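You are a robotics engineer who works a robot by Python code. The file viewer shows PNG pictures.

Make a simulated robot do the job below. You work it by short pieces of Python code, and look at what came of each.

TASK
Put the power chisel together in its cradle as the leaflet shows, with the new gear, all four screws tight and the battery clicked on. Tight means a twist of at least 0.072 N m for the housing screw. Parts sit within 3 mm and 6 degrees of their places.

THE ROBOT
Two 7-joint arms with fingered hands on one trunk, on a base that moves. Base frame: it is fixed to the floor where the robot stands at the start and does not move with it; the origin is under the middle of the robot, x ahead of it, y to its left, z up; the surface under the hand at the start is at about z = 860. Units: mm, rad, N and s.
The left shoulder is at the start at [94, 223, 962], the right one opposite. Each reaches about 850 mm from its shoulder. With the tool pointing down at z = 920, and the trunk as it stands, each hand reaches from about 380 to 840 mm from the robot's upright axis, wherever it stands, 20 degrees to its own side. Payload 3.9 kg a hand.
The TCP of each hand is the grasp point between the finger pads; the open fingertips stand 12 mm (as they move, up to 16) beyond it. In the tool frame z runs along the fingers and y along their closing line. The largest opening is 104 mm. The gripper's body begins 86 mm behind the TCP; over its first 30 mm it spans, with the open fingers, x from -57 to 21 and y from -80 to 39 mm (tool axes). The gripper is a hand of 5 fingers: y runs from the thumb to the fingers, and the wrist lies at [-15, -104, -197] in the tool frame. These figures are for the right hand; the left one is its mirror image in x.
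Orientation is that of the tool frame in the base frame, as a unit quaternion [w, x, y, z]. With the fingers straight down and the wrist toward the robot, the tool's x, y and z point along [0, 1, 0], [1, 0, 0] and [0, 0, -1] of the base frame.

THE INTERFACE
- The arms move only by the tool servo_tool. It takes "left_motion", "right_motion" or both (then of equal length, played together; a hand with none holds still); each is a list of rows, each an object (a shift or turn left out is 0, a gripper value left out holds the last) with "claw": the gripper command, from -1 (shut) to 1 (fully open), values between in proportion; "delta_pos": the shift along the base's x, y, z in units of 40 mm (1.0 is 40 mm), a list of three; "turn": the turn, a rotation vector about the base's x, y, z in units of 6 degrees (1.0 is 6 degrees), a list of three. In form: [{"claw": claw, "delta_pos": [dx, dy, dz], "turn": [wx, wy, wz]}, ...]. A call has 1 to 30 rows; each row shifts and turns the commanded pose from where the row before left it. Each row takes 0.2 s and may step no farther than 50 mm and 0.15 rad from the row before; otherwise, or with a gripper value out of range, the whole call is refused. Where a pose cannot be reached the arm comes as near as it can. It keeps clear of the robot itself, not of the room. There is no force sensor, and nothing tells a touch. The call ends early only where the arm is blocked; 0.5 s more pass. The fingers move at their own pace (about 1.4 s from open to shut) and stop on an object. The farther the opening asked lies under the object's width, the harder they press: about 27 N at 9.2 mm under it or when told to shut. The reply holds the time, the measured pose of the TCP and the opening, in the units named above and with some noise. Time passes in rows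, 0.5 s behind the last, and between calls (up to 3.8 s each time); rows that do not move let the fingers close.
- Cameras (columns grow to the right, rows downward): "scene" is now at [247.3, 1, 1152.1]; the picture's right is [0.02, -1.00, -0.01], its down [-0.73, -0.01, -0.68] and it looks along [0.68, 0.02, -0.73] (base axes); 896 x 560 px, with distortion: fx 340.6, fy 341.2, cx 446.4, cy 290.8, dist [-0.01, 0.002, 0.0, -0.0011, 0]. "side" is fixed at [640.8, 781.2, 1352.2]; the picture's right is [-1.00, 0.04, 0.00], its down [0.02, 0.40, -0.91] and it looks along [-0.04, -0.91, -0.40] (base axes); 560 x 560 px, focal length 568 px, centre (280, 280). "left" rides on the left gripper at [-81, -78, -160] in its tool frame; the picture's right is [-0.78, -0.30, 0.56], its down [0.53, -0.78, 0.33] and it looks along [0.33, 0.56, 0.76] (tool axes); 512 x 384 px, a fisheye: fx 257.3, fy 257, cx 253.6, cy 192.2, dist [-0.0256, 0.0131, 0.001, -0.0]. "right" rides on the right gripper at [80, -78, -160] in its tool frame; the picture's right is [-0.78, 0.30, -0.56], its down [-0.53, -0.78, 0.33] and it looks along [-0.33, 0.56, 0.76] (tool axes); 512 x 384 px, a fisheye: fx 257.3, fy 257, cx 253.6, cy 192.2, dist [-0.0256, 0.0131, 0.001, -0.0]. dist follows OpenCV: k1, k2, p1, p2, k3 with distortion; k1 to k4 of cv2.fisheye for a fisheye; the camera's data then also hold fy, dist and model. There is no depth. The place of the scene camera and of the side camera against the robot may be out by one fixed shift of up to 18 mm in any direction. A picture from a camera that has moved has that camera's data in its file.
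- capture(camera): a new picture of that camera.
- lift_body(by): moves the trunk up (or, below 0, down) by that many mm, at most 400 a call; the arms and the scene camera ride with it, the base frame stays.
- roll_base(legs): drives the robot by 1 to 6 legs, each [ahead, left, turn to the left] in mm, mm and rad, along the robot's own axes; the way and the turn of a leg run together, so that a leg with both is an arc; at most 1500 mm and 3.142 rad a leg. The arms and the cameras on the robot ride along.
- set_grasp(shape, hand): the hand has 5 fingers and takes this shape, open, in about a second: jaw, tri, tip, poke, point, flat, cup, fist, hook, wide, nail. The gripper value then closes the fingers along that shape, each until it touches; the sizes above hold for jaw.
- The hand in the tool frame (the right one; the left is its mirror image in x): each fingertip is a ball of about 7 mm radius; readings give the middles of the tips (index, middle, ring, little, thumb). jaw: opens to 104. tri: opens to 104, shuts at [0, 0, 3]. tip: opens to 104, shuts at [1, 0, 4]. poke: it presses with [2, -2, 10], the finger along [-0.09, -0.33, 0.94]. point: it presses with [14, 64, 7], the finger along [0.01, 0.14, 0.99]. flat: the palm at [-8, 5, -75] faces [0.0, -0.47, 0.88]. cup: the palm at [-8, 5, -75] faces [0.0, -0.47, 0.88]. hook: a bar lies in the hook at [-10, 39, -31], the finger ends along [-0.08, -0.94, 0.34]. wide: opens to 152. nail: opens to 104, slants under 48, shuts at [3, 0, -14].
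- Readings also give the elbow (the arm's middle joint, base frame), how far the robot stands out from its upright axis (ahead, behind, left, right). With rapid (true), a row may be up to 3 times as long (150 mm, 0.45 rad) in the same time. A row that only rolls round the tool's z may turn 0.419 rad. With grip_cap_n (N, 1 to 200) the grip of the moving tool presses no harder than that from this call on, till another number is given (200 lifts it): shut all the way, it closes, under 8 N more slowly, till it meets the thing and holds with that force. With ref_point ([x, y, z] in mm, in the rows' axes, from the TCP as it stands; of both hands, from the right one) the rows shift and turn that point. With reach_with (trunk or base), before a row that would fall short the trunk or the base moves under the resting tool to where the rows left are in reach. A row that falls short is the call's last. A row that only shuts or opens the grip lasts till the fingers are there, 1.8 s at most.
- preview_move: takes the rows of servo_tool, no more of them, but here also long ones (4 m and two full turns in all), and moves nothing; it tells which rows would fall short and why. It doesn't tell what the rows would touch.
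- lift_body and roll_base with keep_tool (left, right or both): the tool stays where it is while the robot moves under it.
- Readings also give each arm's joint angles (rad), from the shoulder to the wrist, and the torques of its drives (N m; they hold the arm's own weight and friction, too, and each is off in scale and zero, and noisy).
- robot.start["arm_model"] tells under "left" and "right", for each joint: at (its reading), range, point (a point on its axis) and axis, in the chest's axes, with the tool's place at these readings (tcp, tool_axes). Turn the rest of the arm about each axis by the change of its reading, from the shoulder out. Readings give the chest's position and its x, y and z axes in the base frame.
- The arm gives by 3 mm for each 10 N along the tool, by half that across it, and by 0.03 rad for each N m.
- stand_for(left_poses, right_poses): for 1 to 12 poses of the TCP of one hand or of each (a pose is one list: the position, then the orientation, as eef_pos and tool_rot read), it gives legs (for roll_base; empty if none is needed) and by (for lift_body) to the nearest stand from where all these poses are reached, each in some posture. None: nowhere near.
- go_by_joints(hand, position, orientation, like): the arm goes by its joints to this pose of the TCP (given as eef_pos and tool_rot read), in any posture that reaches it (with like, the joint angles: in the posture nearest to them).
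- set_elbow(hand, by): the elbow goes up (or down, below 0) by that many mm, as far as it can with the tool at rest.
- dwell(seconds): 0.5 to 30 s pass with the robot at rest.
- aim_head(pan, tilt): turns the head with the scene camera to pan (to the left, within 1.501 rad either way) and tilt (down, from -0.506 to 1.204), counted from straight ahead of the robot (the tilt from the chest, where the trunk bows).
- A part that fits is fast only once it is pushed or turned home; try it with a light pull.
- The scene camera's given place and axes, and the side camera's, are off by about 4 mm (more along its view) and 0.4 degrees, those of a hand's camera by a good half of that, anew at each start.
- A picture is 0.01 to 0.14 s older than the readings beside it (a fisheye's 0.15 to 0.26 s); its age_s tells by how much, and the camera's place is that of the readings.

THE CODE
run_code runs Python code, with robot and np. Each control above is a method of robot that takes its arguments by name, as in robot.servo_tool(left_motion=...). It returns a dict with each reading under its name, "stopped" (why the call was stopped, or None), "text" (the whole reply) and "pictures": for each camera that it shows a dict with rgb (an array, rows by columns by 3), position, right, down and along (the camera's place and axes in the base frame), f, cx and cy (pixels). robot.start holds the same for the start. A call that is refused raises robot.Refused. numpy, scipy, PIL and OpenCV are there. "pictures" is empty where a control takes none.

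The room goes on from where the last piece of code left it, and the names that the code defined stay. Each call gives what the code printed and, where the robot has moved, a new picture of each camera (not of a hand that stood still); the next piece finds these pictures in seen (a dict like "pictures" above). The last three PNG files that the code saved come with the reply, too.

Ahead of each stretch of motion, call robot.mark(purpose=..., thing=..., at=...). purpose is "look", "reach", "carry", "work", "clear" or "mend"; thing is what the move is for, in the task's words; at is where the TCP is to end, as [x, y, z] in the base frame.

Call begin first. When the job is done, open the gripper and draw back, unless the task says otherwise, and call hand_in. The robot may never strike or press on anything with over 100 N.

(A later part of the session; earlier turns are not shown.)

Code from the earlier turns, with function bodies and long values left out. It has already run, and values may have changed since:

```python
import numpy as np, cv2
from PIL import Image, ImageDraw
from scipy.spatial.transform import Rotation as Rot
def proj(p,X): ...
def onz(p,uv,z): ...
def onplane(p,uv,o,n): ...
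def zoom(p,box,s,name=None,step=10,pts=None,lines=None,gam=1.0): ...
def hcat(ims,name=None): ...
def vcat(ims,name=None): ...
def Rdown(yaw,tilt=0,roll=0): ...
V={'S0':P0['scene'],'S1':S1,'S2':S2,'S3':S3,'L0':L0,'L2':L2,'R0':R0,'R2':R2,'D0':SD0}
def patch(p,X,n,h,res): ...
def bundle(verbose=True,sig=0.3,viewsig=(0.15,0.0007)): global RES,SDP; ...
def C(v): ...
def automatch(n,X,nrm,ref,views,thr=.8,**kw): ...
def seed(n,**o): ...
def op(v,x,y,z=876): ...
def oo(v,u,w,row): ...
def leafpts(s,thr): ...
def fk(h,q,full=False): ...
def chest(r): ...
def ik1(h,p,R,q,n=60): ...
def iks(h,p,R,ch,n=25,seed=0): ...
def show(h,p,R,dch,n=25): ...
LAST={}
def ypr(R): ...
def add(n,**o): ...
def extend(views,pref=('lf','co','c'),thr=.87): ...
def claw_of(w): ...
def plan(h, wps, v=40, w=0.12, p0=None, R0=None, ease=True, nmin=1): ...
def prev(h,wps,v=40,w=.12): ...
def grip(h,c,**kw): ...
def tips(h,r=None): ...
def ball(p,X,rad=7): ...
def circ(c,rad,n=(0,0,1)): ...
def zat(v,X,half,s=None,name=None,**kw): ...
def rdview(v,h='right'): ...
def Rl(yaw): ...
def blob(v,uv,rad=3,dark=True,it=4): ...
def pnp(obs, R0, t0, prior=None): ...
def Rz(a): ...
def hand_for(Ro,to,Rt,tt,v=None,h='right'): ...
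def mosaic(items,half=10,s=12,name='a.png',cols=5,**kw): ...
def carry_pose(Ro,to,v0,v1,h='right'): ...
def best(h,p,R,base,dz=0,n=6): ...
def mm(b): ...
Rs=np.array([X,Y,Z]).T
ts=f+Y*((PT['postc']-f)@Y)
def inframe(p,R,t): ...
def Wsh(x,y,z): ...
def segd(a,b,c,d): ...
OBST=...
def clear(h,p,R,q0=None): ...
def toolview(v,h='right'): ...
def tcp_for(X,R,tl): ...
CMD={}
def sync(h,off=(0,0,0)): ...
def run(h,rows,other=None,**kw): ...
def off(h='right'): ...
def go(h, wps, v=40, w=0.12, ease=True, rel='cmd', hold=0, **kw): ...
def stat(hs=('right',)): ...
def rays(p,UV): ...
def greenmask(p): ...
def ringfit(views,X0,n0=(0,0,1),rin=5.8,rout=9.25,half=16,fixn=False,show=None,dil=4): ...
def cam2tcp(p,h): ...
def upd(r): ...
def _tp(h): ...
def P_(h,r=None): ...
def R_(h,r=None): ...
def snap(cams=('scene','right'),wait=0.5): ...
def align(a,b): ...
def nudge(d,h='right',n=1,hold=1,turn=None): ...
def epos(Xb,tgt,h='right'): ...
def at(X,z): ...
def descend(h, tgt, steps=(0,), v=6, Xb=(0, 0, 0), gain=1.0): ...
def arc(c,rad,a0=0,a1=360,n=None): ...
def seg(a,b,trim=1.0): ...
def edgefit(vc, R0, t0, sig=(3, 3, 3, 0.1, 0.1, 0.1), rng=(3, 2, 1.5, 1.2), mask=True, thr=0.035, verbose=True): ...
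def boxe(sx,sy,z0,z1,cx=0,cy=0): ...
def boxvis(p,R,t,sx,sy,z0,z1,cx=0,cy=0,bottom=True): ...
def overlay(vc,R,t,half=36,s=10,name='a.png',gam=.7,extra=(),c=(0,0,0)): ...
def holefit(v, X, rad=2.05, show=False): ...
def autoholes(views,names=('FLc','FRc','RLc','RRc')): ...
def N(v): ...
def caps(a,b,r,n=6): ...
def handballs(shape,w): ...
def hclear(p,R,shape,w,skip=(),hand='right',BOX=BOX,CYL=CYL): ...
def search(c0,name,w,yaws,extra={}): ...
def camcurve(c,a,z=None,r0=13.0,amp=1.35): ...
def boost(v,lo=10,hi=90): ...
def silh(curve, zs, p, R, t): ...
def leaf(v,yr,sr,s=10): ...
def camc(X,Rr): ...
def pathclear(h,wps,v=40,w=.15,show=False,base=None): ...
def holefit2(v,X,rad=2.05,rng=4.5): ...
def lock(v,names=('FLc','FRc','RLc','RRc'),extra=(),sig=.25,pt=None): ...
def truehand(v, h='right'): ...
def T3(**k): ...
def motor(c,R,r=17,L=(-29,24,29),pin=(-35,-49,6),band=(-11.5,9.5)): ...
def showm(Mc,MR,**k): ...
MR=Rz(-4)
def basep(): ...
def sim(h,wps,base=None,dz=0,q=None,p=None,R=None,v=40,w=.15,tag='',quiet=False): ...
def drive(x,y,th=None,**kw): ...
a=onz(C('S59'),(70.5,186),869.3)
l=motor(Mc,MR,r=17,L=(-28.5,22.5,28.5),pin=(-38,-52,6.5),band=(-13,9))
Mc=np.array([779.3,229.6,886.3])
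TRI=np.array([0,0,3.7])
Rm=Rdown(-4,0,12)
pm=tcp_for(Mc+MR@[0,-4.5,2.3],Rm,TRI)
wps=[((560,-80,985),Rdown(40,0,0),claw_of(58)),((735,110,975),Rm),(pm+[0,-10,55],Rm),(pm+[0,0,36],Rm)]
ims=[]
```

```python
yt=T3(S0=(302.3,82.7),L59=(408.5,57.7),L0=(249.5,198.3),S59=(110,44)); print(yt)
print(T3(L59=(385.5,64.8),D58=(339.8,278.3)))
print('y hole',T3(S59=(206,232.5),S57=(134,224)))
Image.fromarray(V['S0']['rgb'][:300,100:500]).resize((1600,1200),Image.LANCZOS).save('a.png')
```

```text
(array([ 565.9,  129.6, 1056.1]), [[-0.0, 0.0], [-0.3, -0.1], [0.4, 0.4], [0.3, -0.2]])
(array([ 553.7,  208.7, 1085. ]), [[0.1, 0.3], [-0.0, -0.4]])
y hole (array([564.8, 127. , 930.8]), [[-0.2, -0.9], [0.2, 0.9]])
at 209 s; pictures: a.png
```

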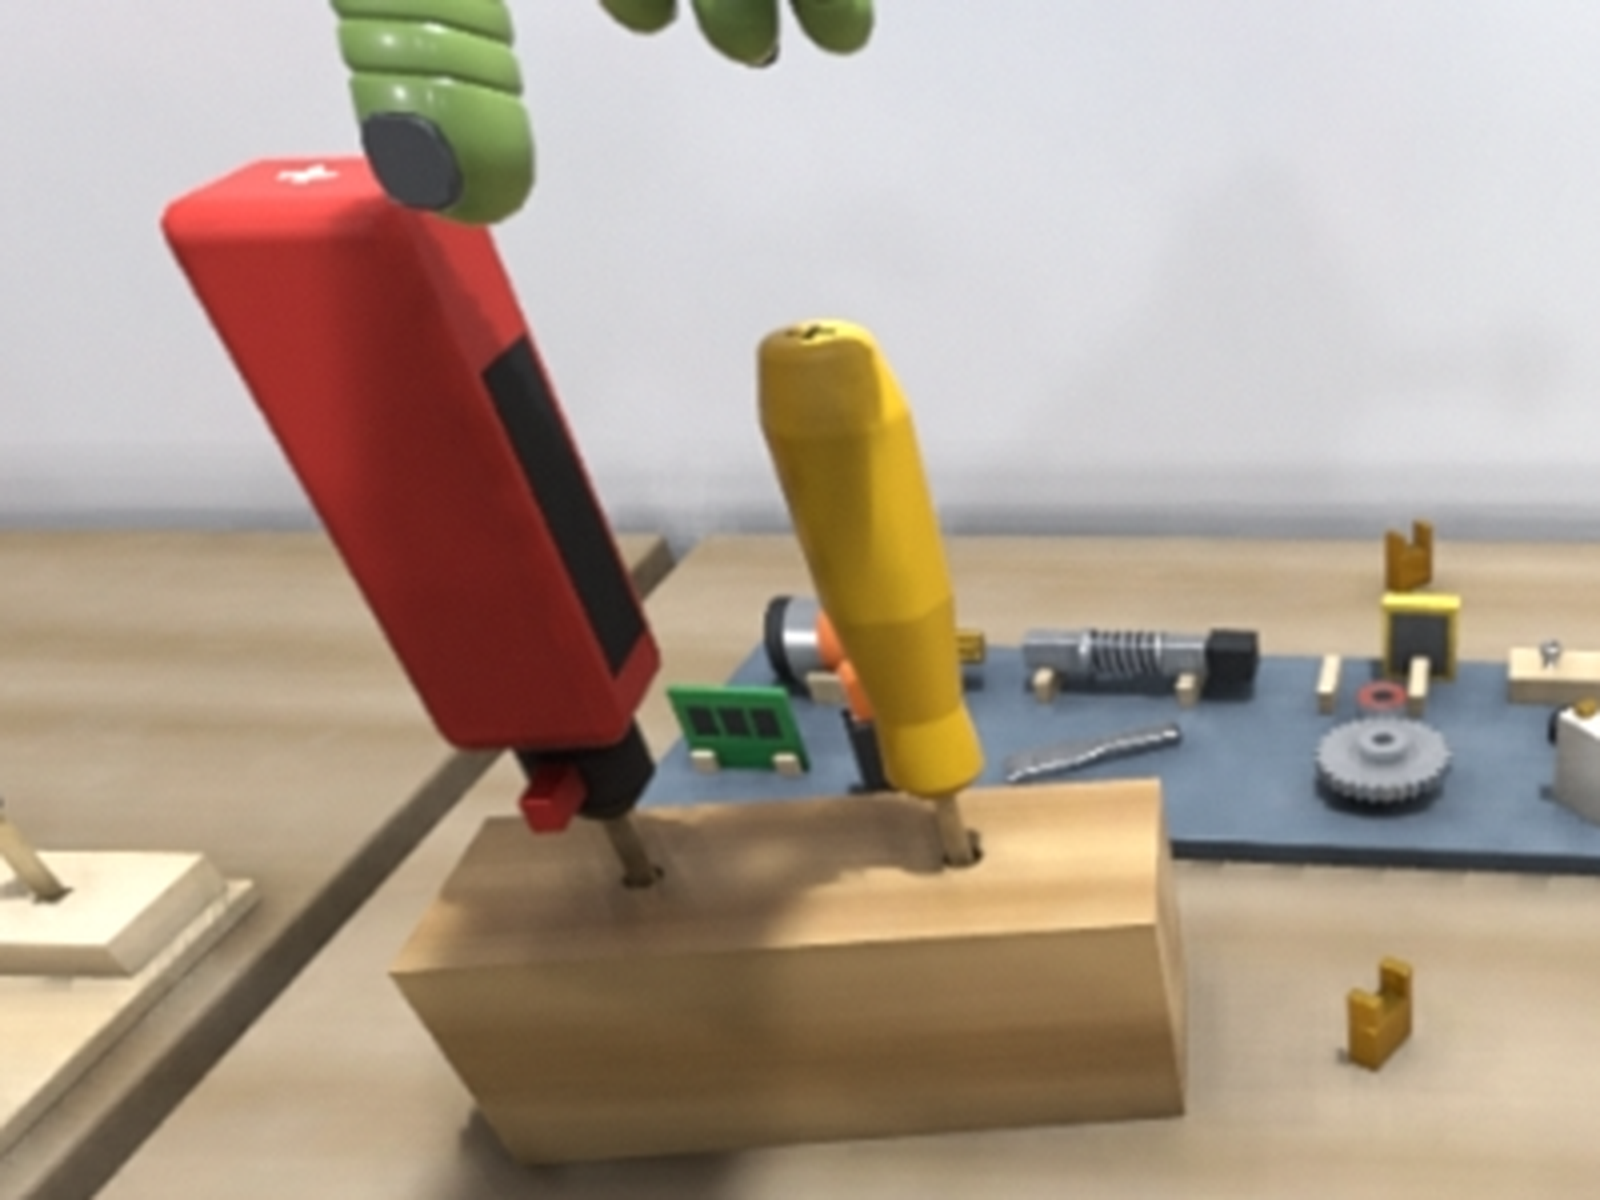

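```python
OBST['ydrv']=([565,127,930],[566,129.6,1043],16); OBST['rdrv']=([553,207,965],[553.7,208.7,1075],28); OBST['block']=([558,120,895],[552,215,895],48)
for dz in (0,60,120):
  for tl,rl in ((0,12),(0,18),(0,25),(6,12),(6,18)):
    R=Rdown(-4,tl,rl); p=tcp_for(Mc+MR@[0,-4.5,2.3],R,TRI)
    sim('right',[((580,-90,985),Rdown(40,0,10)),((765,90,975),R),(p+[0,-10,50],R),(p,R)],dz=dz,tag=str((dz,tl,rl)))
print(fk('right',np.array(LAST['right_joint angles']),True)[2].round())
```

```text
(0, 0, 12) rows 17 ikerr 0.000 margin (0.39, 2, 15) {'ydrv': (-6, 'fore', 16), 'rdrv': (34, 'fore', 16)} q [ 2.2  -0.01 -1.73  0.93  1.45 -1.14  1.15] elbow [ 474.  -53. 1056.]
(0, 0, 18) rows 17 ikerr 0.000 margin (0.46, 4, 0) {'ydrv': (3, 'fore', 16), 'rdrv': (47, 'fore', 16)} q [ 2.19  0.06 -1.72  1.02  1.46 -1.06  1.22] elbow [ 476.  -76. 1053.]
(0, 0, 25) rows 17 ikerr 0.000 margin (0.46, 4, 0) {'ydrv': (14, 'fore', 16), 'rdrv': (60, 'fore', 16)} q [ 2.17  0.14 -1.72  1.1   1.45 -0.96  1.3 ] elbow [ 476. -100. 1047.]
(0, 6, 12) rows 17 ikerr 0.000 margin (0.32, 2, 15) {'ydrv': (0, 'fore', 16), 'rdrv': (46, 'fore', 16)} q [ 2.18 -0.07 -1.71  0.76  1.59 -1.2   0.99] elbow [ 474.  -34. 1051.]
(0, 6, 18) rows 17 ikerr 0.000 margin (0.41, 2, 15) {'ydrv': (14, 'fore', 16)} q [ 2.17  0.01 -1.7   0.86  1.6  -1.11  1.05] elbow [ 477.  -60. 1049.]
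(60, 0, 12) rows 16 ikerr 0.000 margin (0.42, 2, 15) {'ydrv': (3, 'fore', 15), 'rdrv': (36, 'fore', 15)} q [ 2.11  0.02 -1.76  1.01  1.35 -1.07  1.25] elbow [ 483.  -62. 1087.]
(60, 0, 18) rows 16 ikerr 0.000 margin (0.44, 4, 0) {'ydrv': (10, 'fore', 15), 'rdrv': (48, 'fore', 15)} q [ 2.09  0.08 -1.76  1.09  1.35 -0.99  1.31] elbow [ 483.  -83. 1083.]
(60, 0, 25) rows 16 ikerr 0.000 margin (0.44, 4, 0) {'ydrv': (18, 'fore', 15), 'rdrv': (60, 'fore', 15)} q [ 2.08  0.15 -1.75  1.16  1.34 -0.88  1.38] elbow [ 483. -106. 1077.]
(60, 6, 12) rows 16 ikerr 0.000 margin (0.37, 2, 15) {'ydrv': (12, 'fore', 15), 'rdrv': (50, 'fore', 15)} q [ 2.1  -0.03 -1.75  0.86  1.5  -1.11  1.08] elbow [ 482.  -46. 1084.]
(60, 6, 18) rows 16 ikerr 0.000 margin (0.44, 4, 0) {'ydrv': (22, 'fore', 15)} q [ 2.09  0.04 -1.74  0.95  1.52 -1.03  1.13] elbow [ 484.  -70. 1081.]
(120, 0, 12) rows 17 ikerr 0.000 margin (0.41, 4, 0) {'ydrv': (10, 'fore', 16), 'rdrv': (38, 'fore', 16)} q [ 2.    0.03 -1.79  1.04  1.24 -1.01  1.32] elbow [ 488.  -64. 1113.]
(120, 0, 18) rows 17 ikerr 0.000 margin (0.41, 4, 0) {'ydrv': (14, 'fore', 16), 'rdrv': (48, 'fore', 16)} q [ 1.99  0.09 -1.78  1.11  1.23 -0.93  1.38] elbow [ 489.  -85. 1109.]
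(120, 0, 25) rows 17 ikerr 0.000 margin (0.41, 4, 0) {'ydrv': (20, 'fore', 16)} q [ 1.97  0.16 -1.78  1.17  1.21 -0.82  1.45] elbow [ 488. -107. 1103.]
(120, 6, 12) rows 17 ikerr 0.000 margin (0.38, 2, 16) {'ydrv': (21, 'fore', 16), 'rdrv': (52, 'fore', 16)} q [ 2.   -0.02 -1.78  0.9   1.42 -1.04  1.14] elbow [ 488.  -50. 1113.]
(120, 6, 18) rows 17 ikerr 0.000 margin (0.41, 4, 0) {'ydrv': (28, 'fore', 16)} q [ 1.99  0.05 -1.77  0.98  1.43 -0.95  1.19] elbow [ 489.  -73. 1109.]
[[  38. -153.    0.]
 [  37. -222.    0.]
 [  29. -320.   -8.]
 [  19. -550.  -11.]
 [  67. -529.   73.]
 [ 161. -447.  236.]
 [ 197. -422.  203.]]
at 209 s; pictures: none, as the robot has not moved
```

```python
Rm=Rdown(-4,5,18); pm=tcp_for(Mc+MR@[0,-3,3],Rm,TRI); print(pm)
wps=[((580,-90,985),Rdown(40,0,10),claw_of(56)),((765,90,975),Rm),(pm+[0,-22,62],Rm),(pm+[0,-3,38],Rm)]
sim('right',wps)
go('right',wps,v=[40,40,30,15],w=.13); stat()
vs=snap(('scene','right','side'),wait=1.)
l=motor(Mc,MR,r=17,L=(-28.5,22.5,28.5),pin=(-38,-52,6.5),band=(-13,9))
hcat([zat(vs[0],Mc,60,7.5,lines=l),zat(vs[1],Mc,60,7.5,lines=l)],'a.png')
```

```text
[779.33 225.45 892.81]
 rows 16 ikerr 0.000 margin (0.4, 2, 15) {'ydrv': (25, 'fore', 15)} q [ 2.22 -0.   -1.67  0.81  1.62 -1.16  1.02] elbow [ 471.  -54. 1066.]
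rows 19 err [0.88 1.93 1.01] [-0.11  0.26 -0.23] meas-cmd [0.88 1.93 1.01] [-0.11  0.26 -0.23]
right t 215.5 [780.21 224.38 931.82] ypr [-2.7   5.01 17.94] open 55.6 q [ 2.25 -0.   -1.69  0.83  1.64 -1.16  1.03] m-c [0.88 1.93 1.01]
views ['S60', 'R60', 'D60']
at 216 s; pictures: scene, right, side, a.png
```

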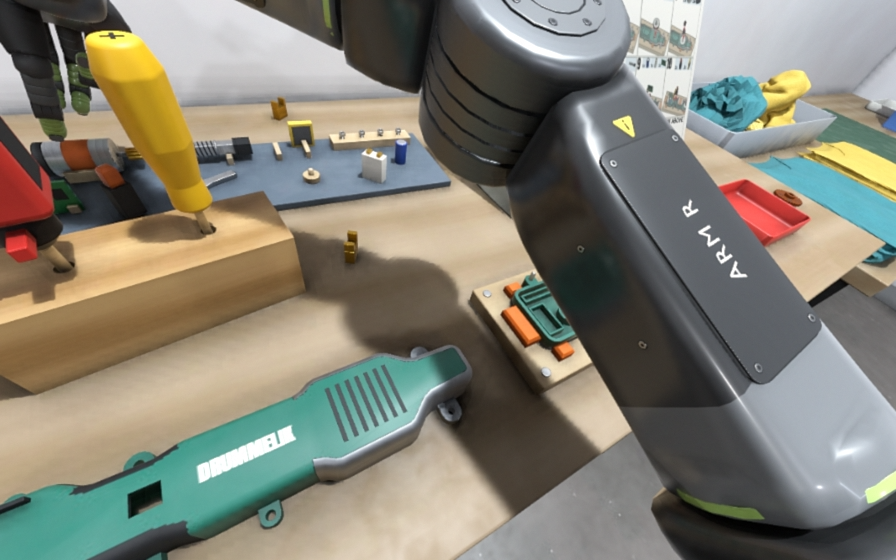

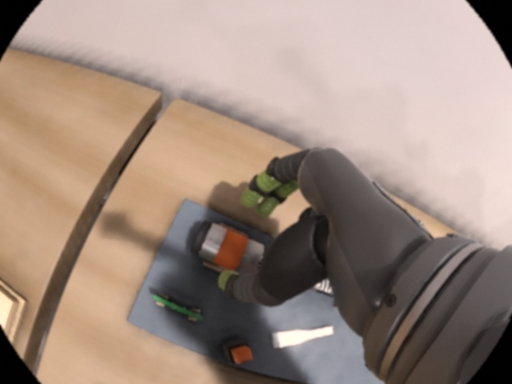

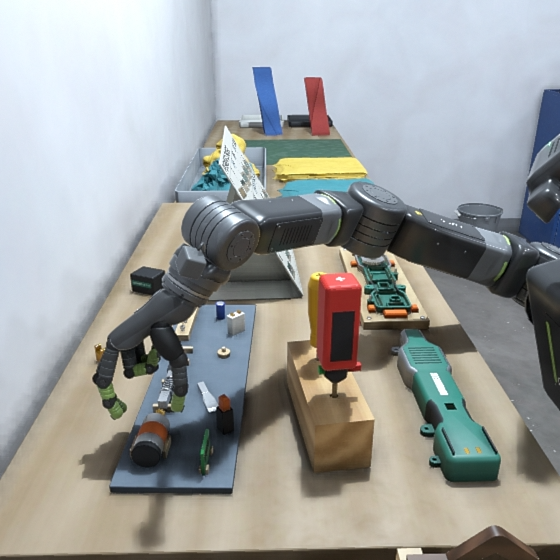

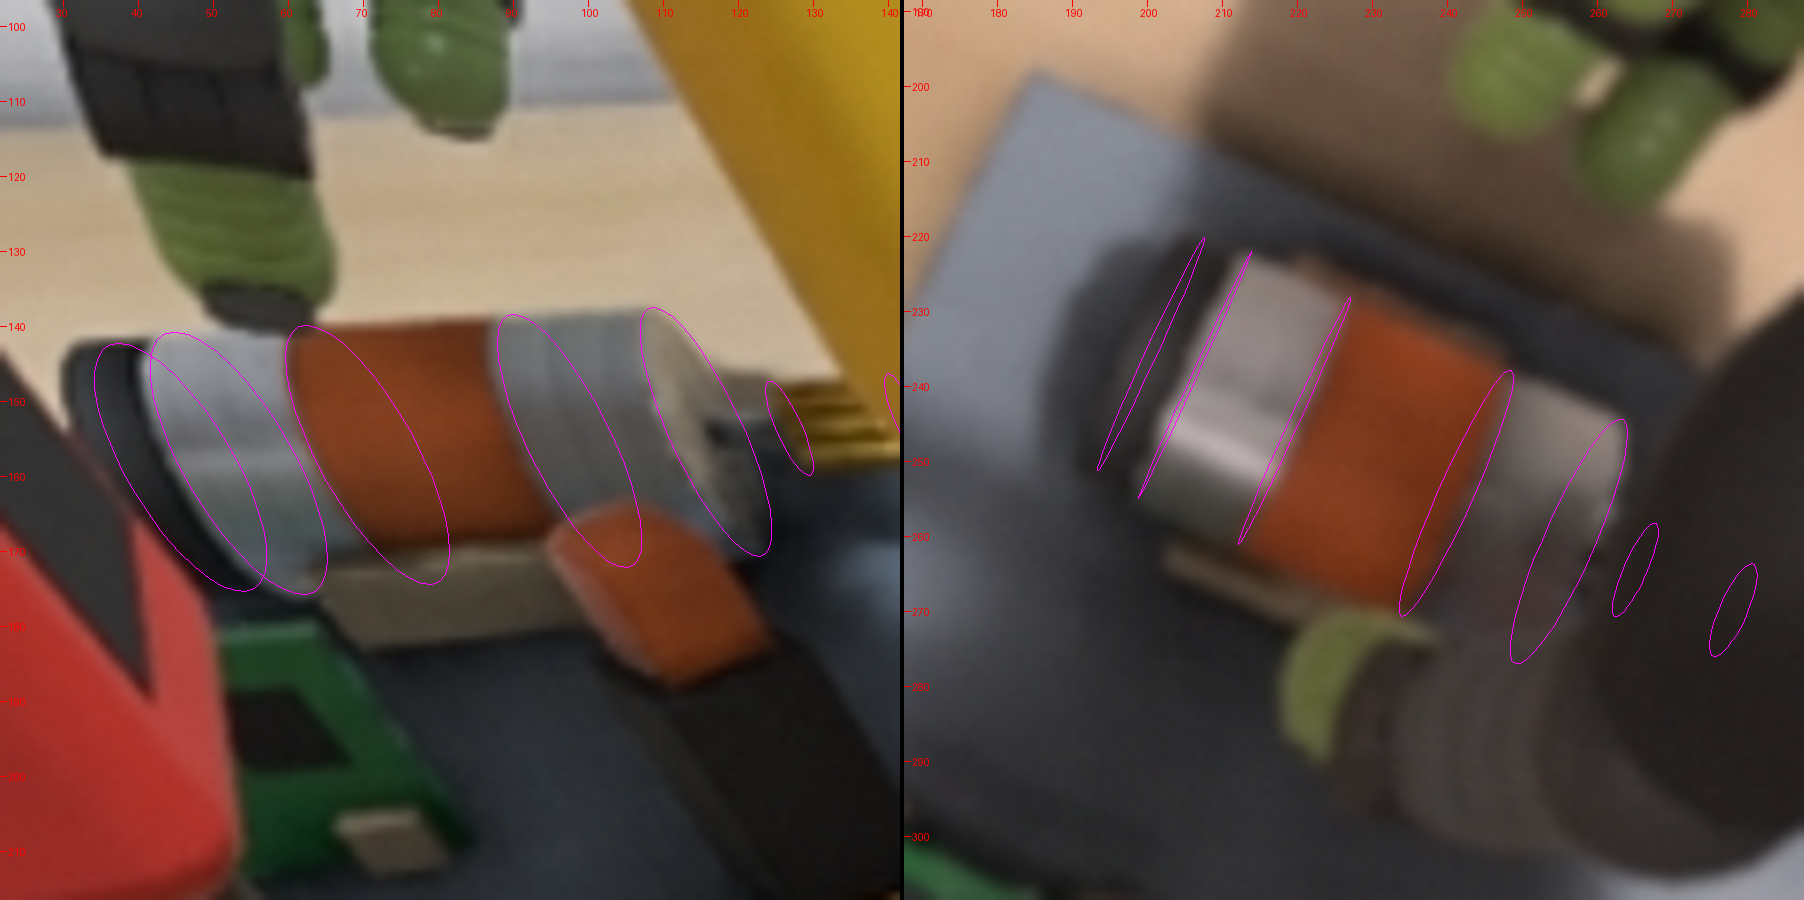

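```python
Mc=np.array([779.4,231.1,886.3])
MOT=dict(r=17,L=(-30,21.3,30),pin=(-39.5,-53.5,6.5),band=(-14.5,7.5))
go('right',[(pm+[-.3,0,-.3],Rm)],v=12,hold=1); stat(); print(tips('right')[[0,1,4]])
grip('right',-1,grip_cap_n=15); stat(); print(LAST['right_fingertips'])
robot.mark(purpose='carry',thing='motor',at=[float(x) for x in Wsh(0,66,29)])
go('right',[(CMD['right'][0]+[0,0,30],None)],v=10); stat()
vs=snap(('scene','right'),wait=.6)
Mh=Mc+[0,0,30]; l=motor(Mh,MR,**MOT)
hcat([zat(vs[0],Mh,60,7.5,lines=l),zat(vs[1],Mh,60,7.5,lines=l)],'a.png')
```

```text
rows 5 err [ 0.68 -1.57  1.06] [-0.03  0.17 -0.2 ] meas-cmd [ 0.68 -1.57  1.06] [-0.03  0.17 -0.2 ]
right t 218.5 [779.71 223.88 893.57] ypr [-2.66  4.93 18.03] open 55.6 q [ 2.19  0.03 -1.71  0.91  1.58 -1.11  1.09] m-c [ 0.68 -1.57  1.06]
[[814.72 230.73 889.13]
 [813.2  214.93 883.59]
 [743.75 226.89 893.21]]
right t 220.7 [779.85 224.37 896.15] ypr [-2.76  4.77 18.  ] open 29.7 q [ 2.19  0.03 -1.7   0.91  1.58 -1.11  1.09] m-c [ 0.82 -1.08  3.65]
[[8.3, 20.9, 4.5], [-8.3, 23.4, 2.3], [-24.1, -6.9, -61.2], [-35.8, -8.4, -66.7], [-0.8, -20.6, 2.1]]
rows 5 err [ 2.54 -0.01  0.52] None meas-cmd [ 2.54 -0.01  0.52] [-0.07  0.23 -0.13]
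right t 222.2 [781.57 225.44 923.03] ypr [-2.59  4.98 17.99] open 8.1 q [ 2.23  0.   -1.66  0.83  1.6  -1.17  1.04] m-c [ 2.54 -0.01  0.52]
views ['S61', 'R61']
at 223 s; pictures: scene, right, side, a.png
```

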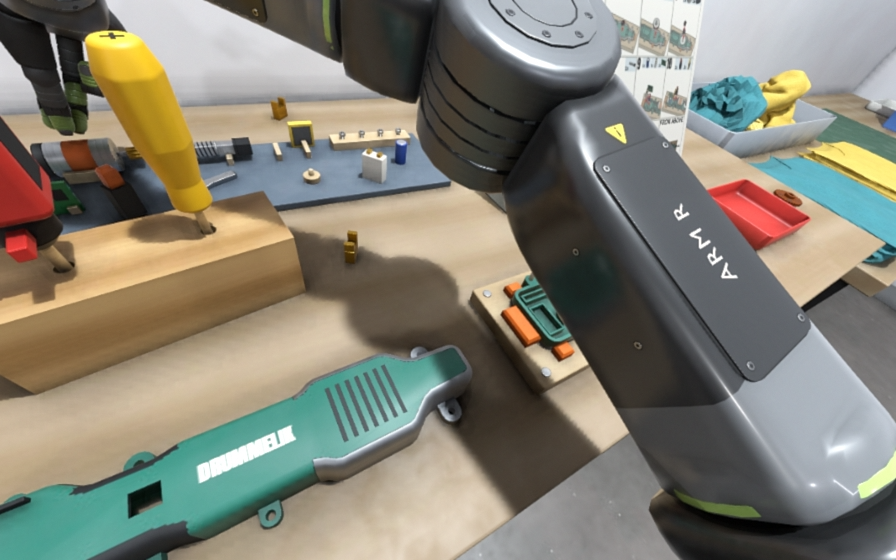

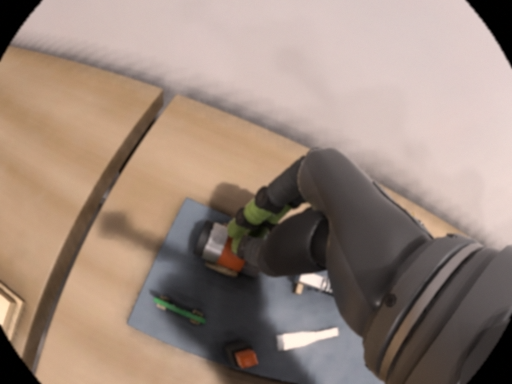

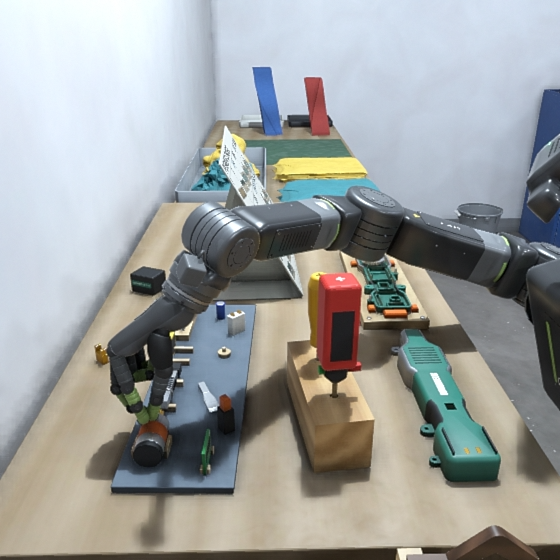

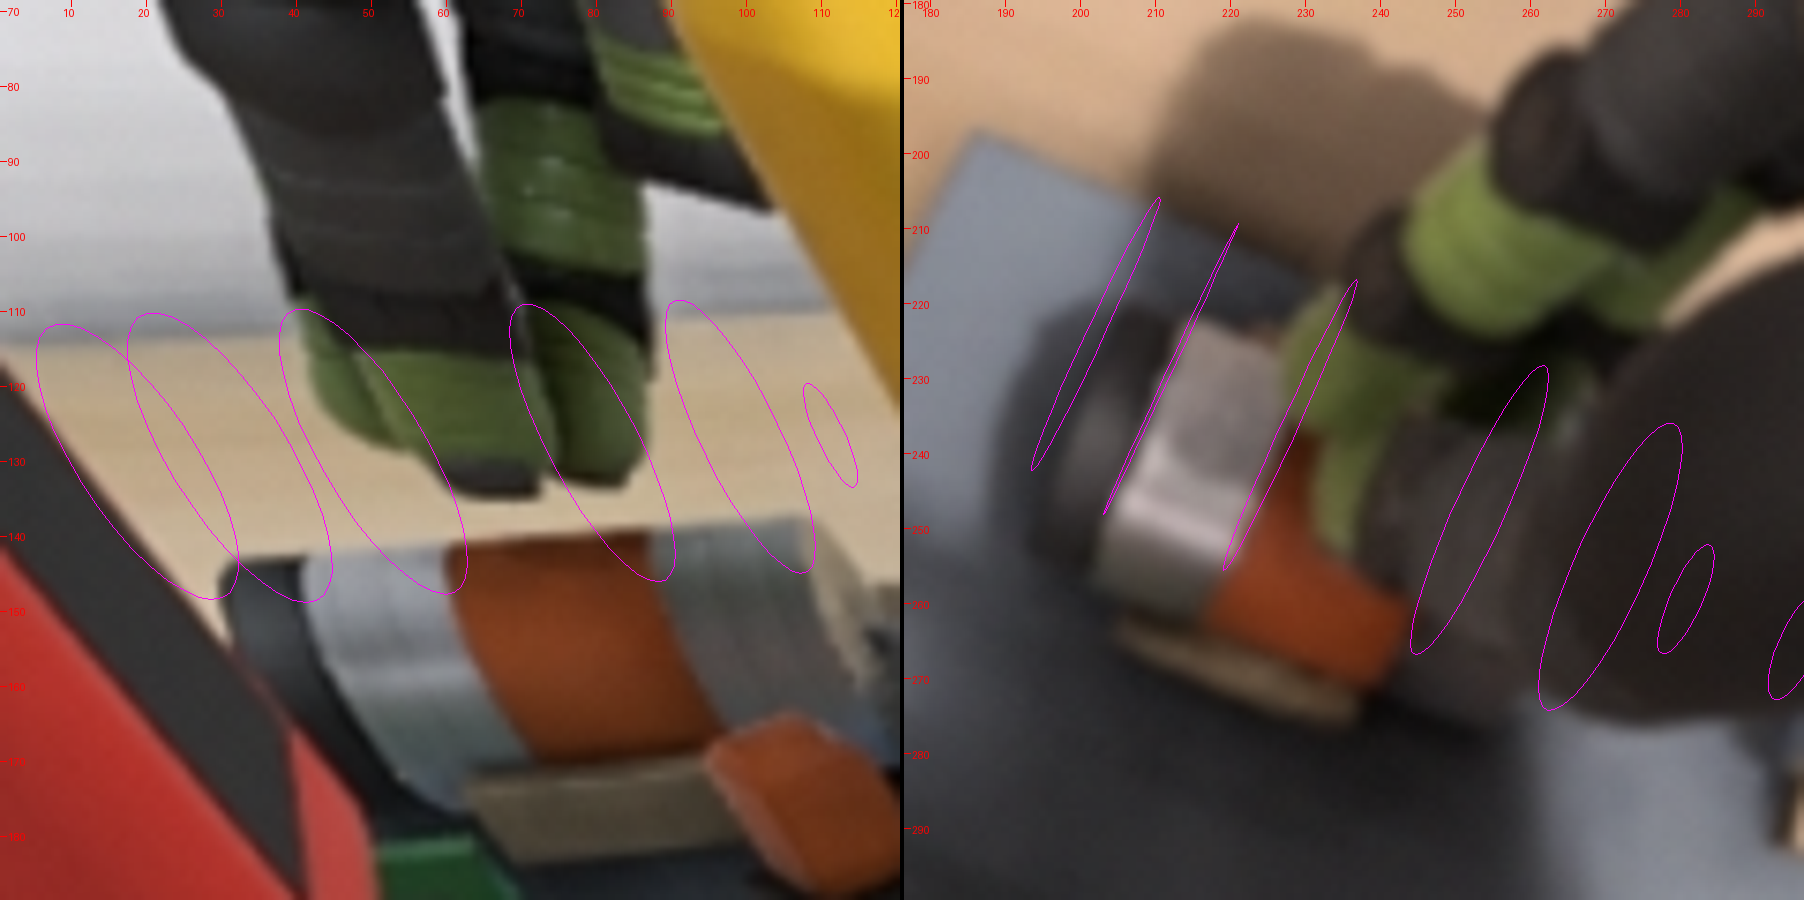

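```python
Rm=Rdown(-4,1.5,16); pm=tcp_for(Mc+MR@[0,-4.5,-.8],Rm,TRI)+[-1,0,-.9]; print(pm)
robot.mark(purpose='mend',thing='motor',at=[float(x) for x in pm])
wps=[(pm+[0,-1,30],Rm,claw_of(50)),(pm,Rm)]
sim('right',wps)
run('right',[{'claw':claw_of(50)}])
go('right',wps,v=10,hold=1); stat(); print(tips('right')[[0,1,4]],LAST['right_eef_pos'])
vs=snap(('scene','right','side'))
l=motor(Mc,MR,**MOT); tp=tips('right')[[0,1,4]]
hcat([zat(v,Mc,50,6.4,lines=l+[ball(C(v),t,7.5) for t in tp]) for v in vs],'a.png')
```

```text
[778.11 225.59 888.16]
 rows 2 ikerr 0.000 margin (0.43, 2, 0) {'ydrv': (2, 'fore', 1), 'rdrv': (45, 'fore', 1)} q [ 2.2   0.04 -1.74  0.99  1.5  -1.08  1.18] elbow [ 478.  -67. 1055.]
rows 6 err [ 0.15 -1.58  2.73] [0.11 0.12 0.14] meas-cmd [ 0.15 -1.58  2.73] [0.11 0.12 0.14]
right t 225.9 [778.26 224.01 890.88] ypr [-3.44  1.57 16.11] open 47.9 q [ 2.2   0.04 -1.75  0.98  1.51 -1.08  1.18] m-c [ 0.15 -1.58  2.73]
[[810.84 231.88 888.47]
 [809.81 215.21 883.95]
 [744.91 226.94 888.94]] [778.5, 226.6, 889.9]
views ['S62', 'R62', 'D62']
at 226 s; pictures: scene, right, side, a.png
```

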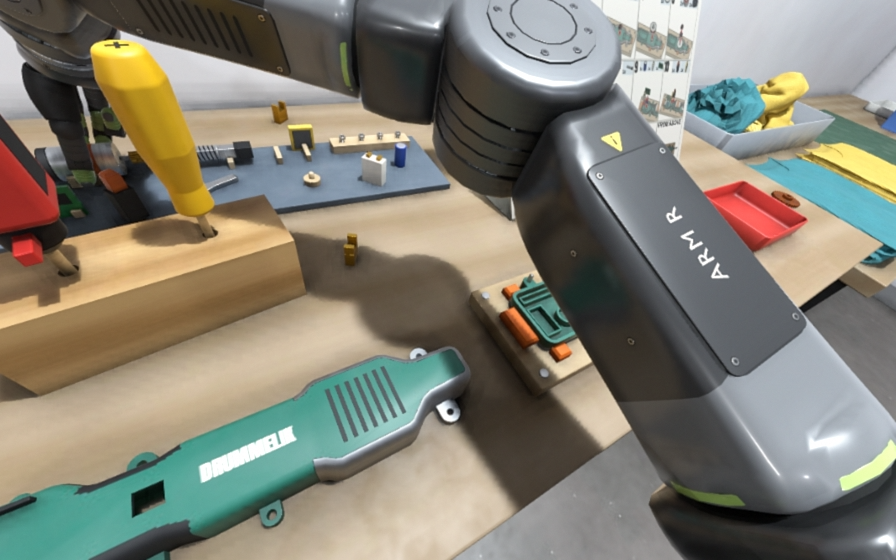

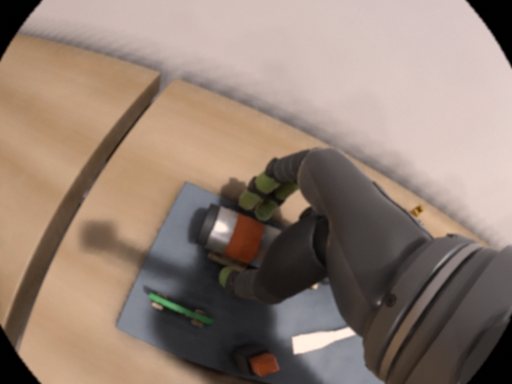

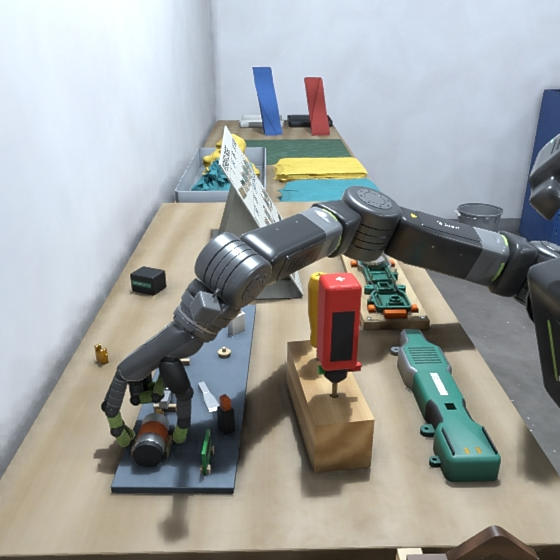

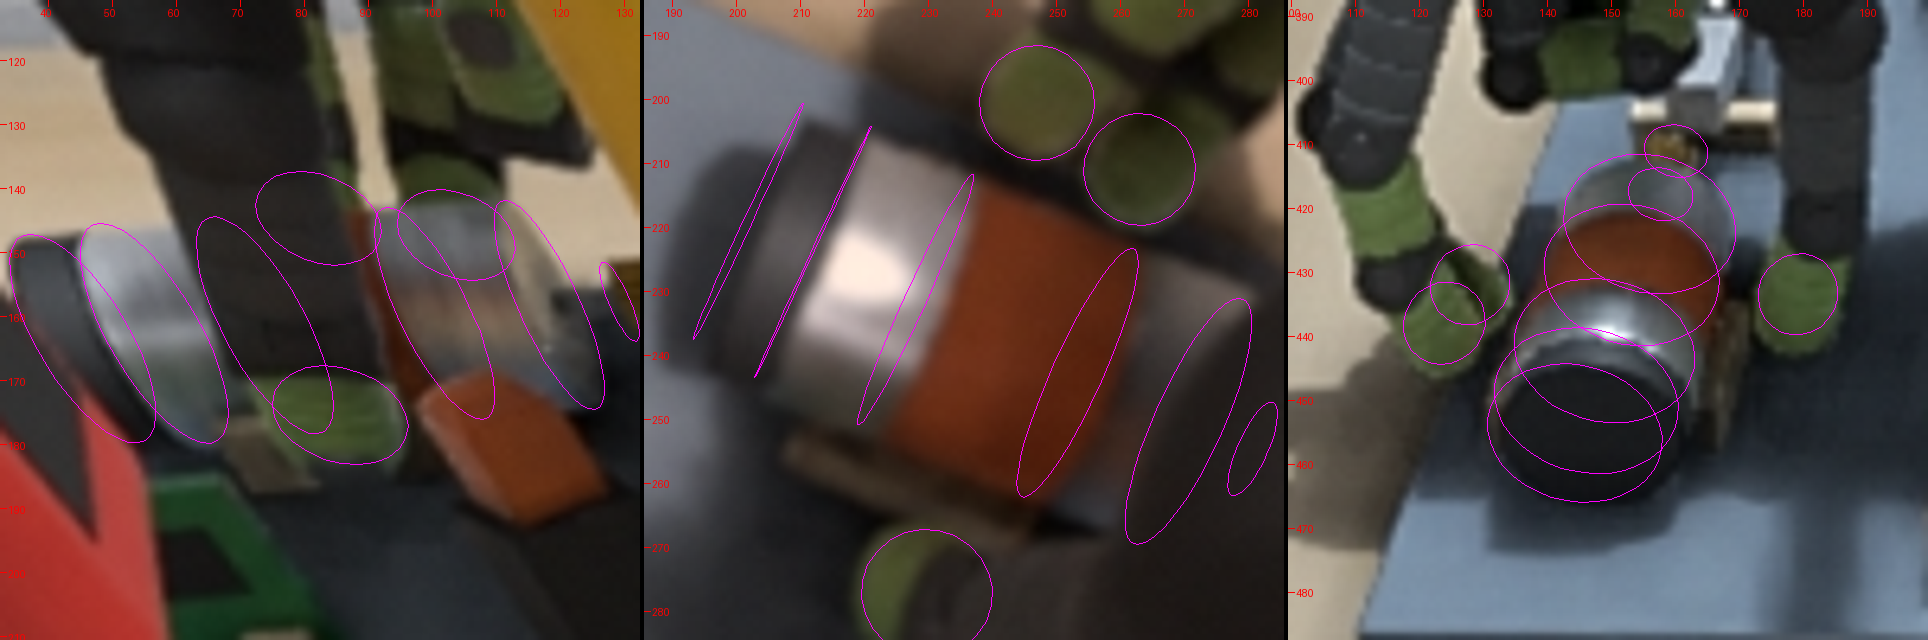

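```python
run('right',[{'delta_pos':[1/40,0,-.5/40]},{'claw':-1.}],grip_cap_n=20); stat(); print(LAST['right_fingertips'],LAST['right_eef_pos'])
if LAST['right_opening']>29:
    robot.mark(purpose='carry',thing='motor',at=[float(x) for x in Wsh(0,66,29)])
    go('right',[(CMD['right'][0]+[0,0,30],None)],v=10); stat(); print(LAST['right_fingertips'])
vs=snap(('scene','right','side'),wait=.6)
Mh=Mc+[0,0,30]; l=motor(Mh,MR,**MOT)
hcat([zat(v,Mh,55,5.8,lines=l) for v in vs],'a.png')
```

```text
right t 227.6 [779.34 225.15 890.84] ypr [-3.45  1.48 16.2 ] open 34.2 q [ 2.2   0.03 -1.74  0.97  1.51 -1.08  1.17] m-c [ 0.23 -0.44  3.19]
[[8.9, 19.9, 4.5], [-8.3, 27.3, 4.3], [-25.2, -6.7, -54.6], [-36.3, -8.1, -62.7], [-0.1, -28.9, 3.6]] [780.8, 225.4, 889.8]
rows 5 err [ 1.31 -1.04  2.38] None meas-cmd [ 1.31 -1.04  2.38] [0.03 0.19 0.29]
right t 229.2 [780.42 224.55 920.04] ypr [-3.3   1.64 16.03] open 26.6 q [ 2.23  0.01 -1.7   0.91  1.54 -1.13  1.11] m-c [ 1.31 -1.04  2.38]
[[9.4, 19.4, 3.0], [-9.3, 19.6, 3.0], [-25.6, -6.1, -65.2], [-36.1, -6.2, -70.3], [-1.3, -22.5, 2.6]]
views ['S63', 'R63', 'D63']
at 230 s; pictures: scene, right, side, a.png
```

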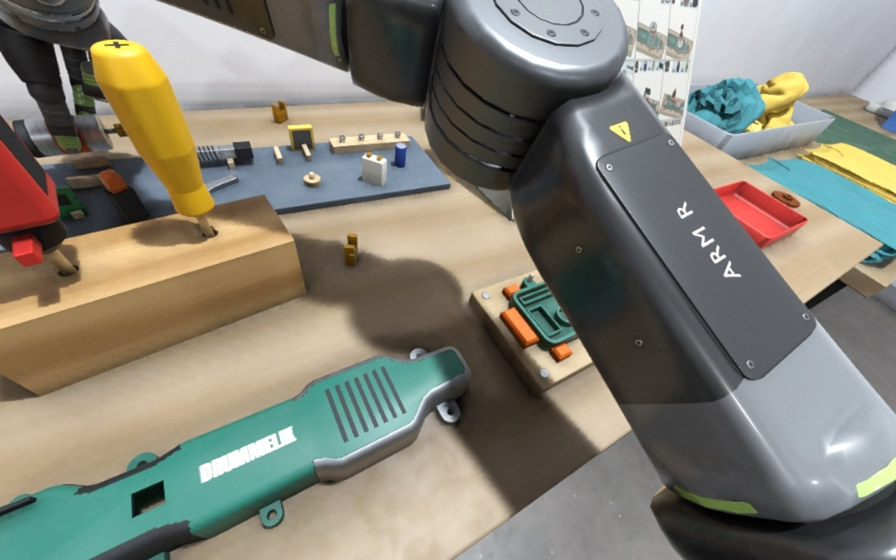

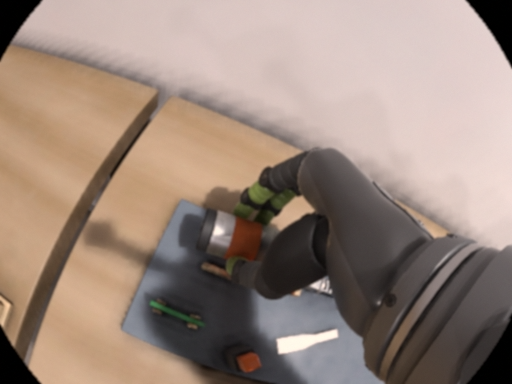

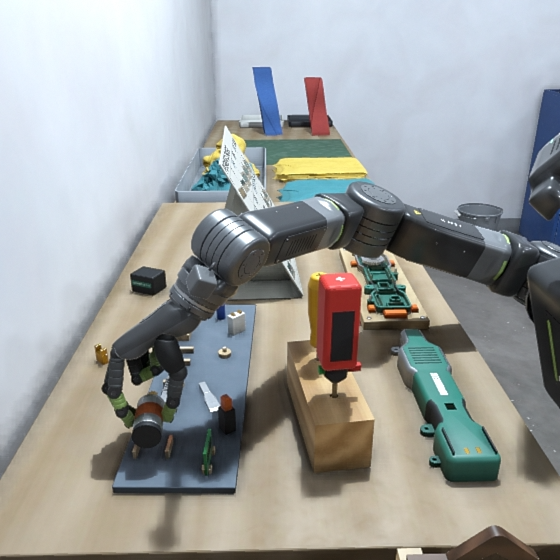

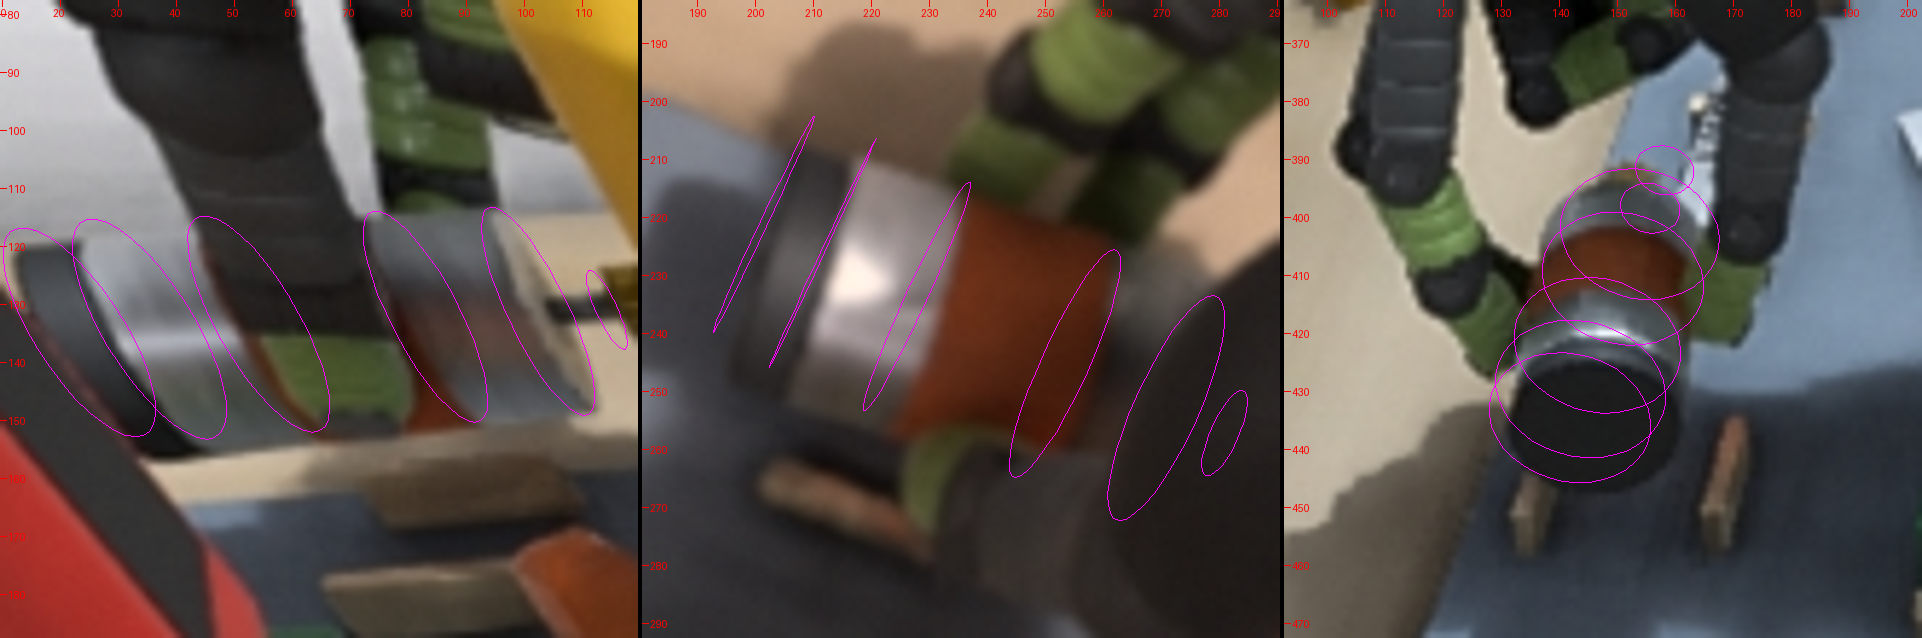

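```python
def cylvis(p,R,t,r,s0,s1,rings=(),ax=1,caps=True):
    # visible outline of a cylinder along part axis ax, in the part frame
    c=R.T@(p['position']-t); i,j=[k for k in range(3) if k!=ax]; a0=np.arctan2(c[j],c[i]); da=np.arccos(r/np.hypot(c[i],c[j]))
    def P(a,s):
        a=np.atleast_1d(a); o=np.zeros((len(a),3)); o[:,i]=r*np.cos(a); o[:,j]=r*np.sin(a); o[:,ax]=s; return o
    out=[seg(P(a0+k*da,s0)[0],P(a0+k*da,s1)[0]) for k in (-1,1)]
    n=max(8,int(r*2.5)); vis=np.linspace(a0-da*.85,a0+da*.85,n)
    out+=[P(vis,s) for s in rings]
    if caps:
        out+=[P(vis,s0),P(vis,s1)]
        if c[ax]>s1: out.append(P(vis+np.pi,s1))
        if c[ax]<s0: out.append(P(vis+np.pi,s0))
    return out
def motvc(ps,R,t): return [(p,cylvis(p,R,t,17,-30,30,rings=(21.3,7.5,-14.5))) for p in ps]
R=Rz(3); t=Mh+[-.8,-.5,-1]
for it in range(2):
    vc=motvc([C(vs[0]),N(vs[1]),C(vs[2])],R,t); R,t=edgefit(vc,R,t,sig=(3,3,3,.1,.001,.1))
print(t,R[:,1],np.degrees(np.arctan2(-R[0,1],R[1,1])),np.degrees(np.arcsin(R[2,1])))
overlay(vc,R,t,half=50,s=6.4)
print((tips('right')[[0,1,4]]-t)@R)
```

```text
edgefit n 739 med 0.88 d [ 0.69  0.09 -1.  ] [-0.41 -0.    1.06] sd [0.07 0.06 0.08] [0.19 0.06 0.17]
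edgefit n 752 med 0.96 d [-0.04 -0.04 -0.03] [-0.16  0.   -0.11] sd [0.07 0.06 0.07] [0.19 0.06 0.17]
[779.24 230.69 914.27] [-0.07  1.   -0.01] 3.9519403164437037 -0.5688417854443112
[[ 21.41   0.89   4.63]
 [ 19.19 -16.89  -0.71]
 [-21.74  -4.17   3.18]]
at 230 s; pictures: a.png
```

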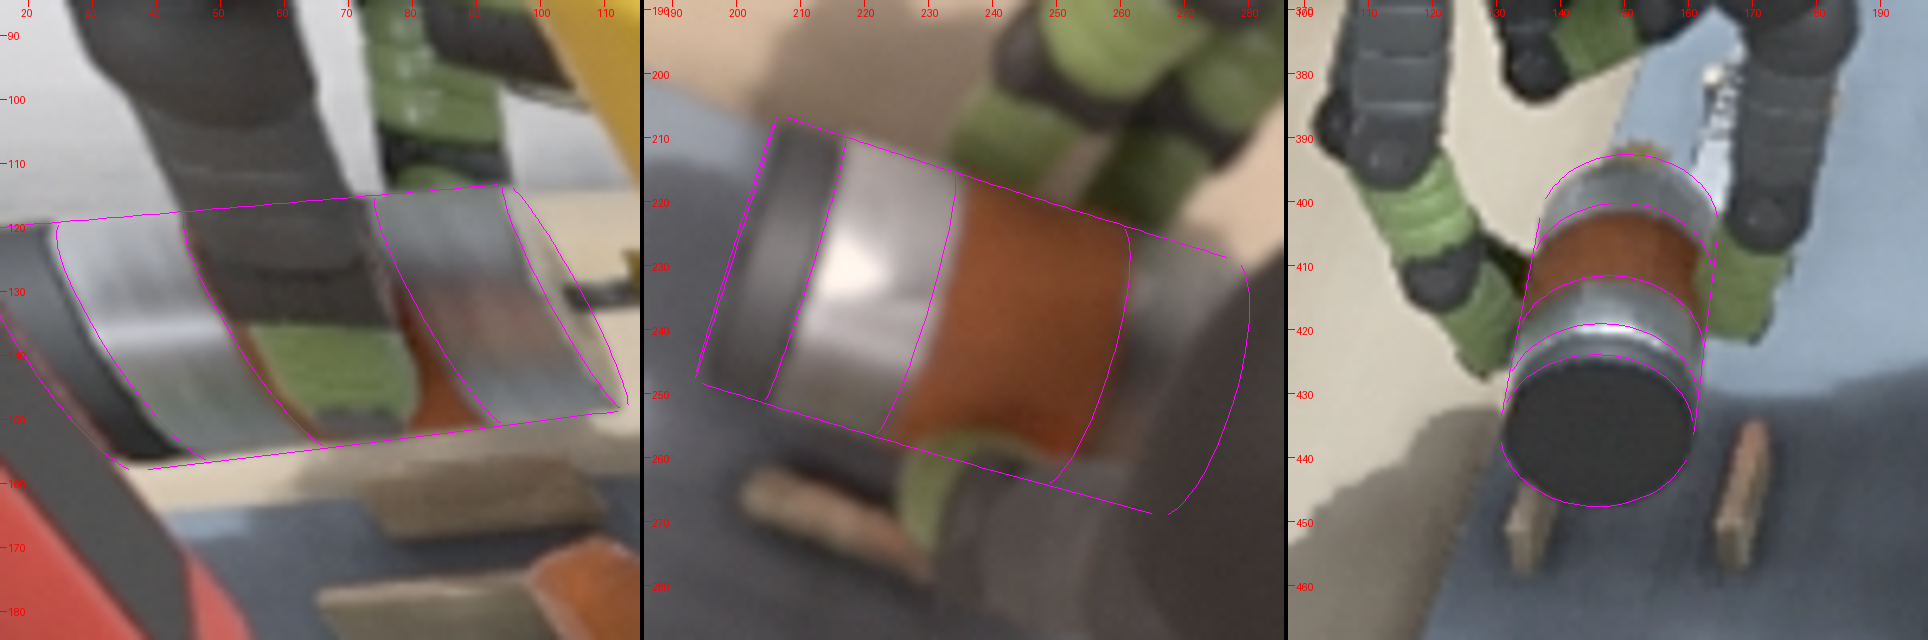

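```python
print(LAST['right_opening'])
def inhand(Ro,to,v,h='right',true=False):
    P,Rh=truehand(v,h) if true else (V[v][h+'_P'],V[v][h+'_R']); return Rh.T@Ro,Rh.T@(to-P)
def tcp_of(ih,Rt,tt):
    Rh=Rt@ih[0].T; return np.array(tt,float)-Rh@ih[1],Rh
Rmo=align([0,1,0],R[:,1]); Rmo=Rz(3.95)@Rot.from_euler('x',-.57,degrees=True).as_matrix()
ihM=inhand(Rmo,t,vs[1]); print(ihM[1])
p,Rp=tcp_of(ihM,Rs,Wsh(0,71.8,47)); print(p,ypr(Rp))
wps=[((770,110,955),Rp),((560,-90,955),Rp),(p+[15,15,15],Rp),(p,Rp)]
sim('right',wps)
go('right',wps,v=[30,35,32,12],w=.1); stat(); print(LAST['right_fingertips'])
vs=snap(('scene','right','side'),wait=.8)
for v in vs[:2]: lock(v)
P,Rh=truehand(vs[1]); R=Rh@ihM[0]; t=P+Rh@ihM[1]
for it in range(2):
    vc=motvc([C(vs[0]),C(vs[1])],R,t); R,t=edgefit(vc,R,t,sig=(2,2,2,.05,.001,.05))
def shellrel(R,t): 
    Q=Rs.T@R; print('shell xyz',Rs.T@(t-ts),'rot xyz deg',np.degrees(Rot.from_matrix(Q).as_rotvec()))
shellrel(R,t); print('hand true-cmd',P-CMD['right'][0])
overlay(vc,R,t,half=60,s=7.5)
```

```text
25.0
[ 4.46 -1.58  7.02]
[ 404.57 -254.16  930.4 ] [-8.31  1.71 16.6 ]
 rows 17 ikerr 0.000 margin (0.26, 1, 16) {'ydrv': (38, 'fore', 0)} q [ 2.71  1.89 -1.54  2.22  1.79 -1.71  0.65] elbow [ 105. -389.  897.]
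rows 23 err [-0.53 -1.7   1.54] [-0.01  0.08  0.11] meas-cmd [-0.53 -1.7   1.54] [-0.01  0.08  0.11]
right t 235.4 [ 404.04 -255.85  931.93] ypr [-8.2   1.79 16.59] open 23.7 q [ 2.59  1.88 -1.45  2.23  1.81 -1.68  0.66] m-c [-0.53 -1.7   1.54]
[[8.8, 19.3, 4.9], [-8.0, 20.1, 3.3], [-24.6, -4.8, -65.4], [-37.4, -5.0, -71.2], [-0.4, -21.6, 3.4]]
views ['S64', 'R64', 'D64']
S64 3 holes; px before [0.7 0.5 0.1 0.2 0.2 0.1] after [ 0.2  0.2 -0.1 -0.1 -0.1 -0.1]
R64 2 holes; px before [-1.   0.4 -1.1  0.1] after [ 0.   0.1 -0.1 -0.1]
edgefit n 498 med 0.74 d [ 0.59 -0.46 -1.26] [-2.97  0.   -2.74] sd [0.07 0.06 0.09] [0.16 0.06 0.16]
edgefit n 459 med 0.74 d [ 0.02 -0.04  0.05] [-0.14  0.   -0.05] sd [0.07 0.07 0.09] [0.19 0.06 0.17]
shell xyz [-0.37 70.41 47.7 ] rot xyz deg [-3.08  0.09 -2.6 ]
hand true-cmd [-0.96 -0.87  1.9 ]
at 236 s; pictures: scene, right, side, a.png
```

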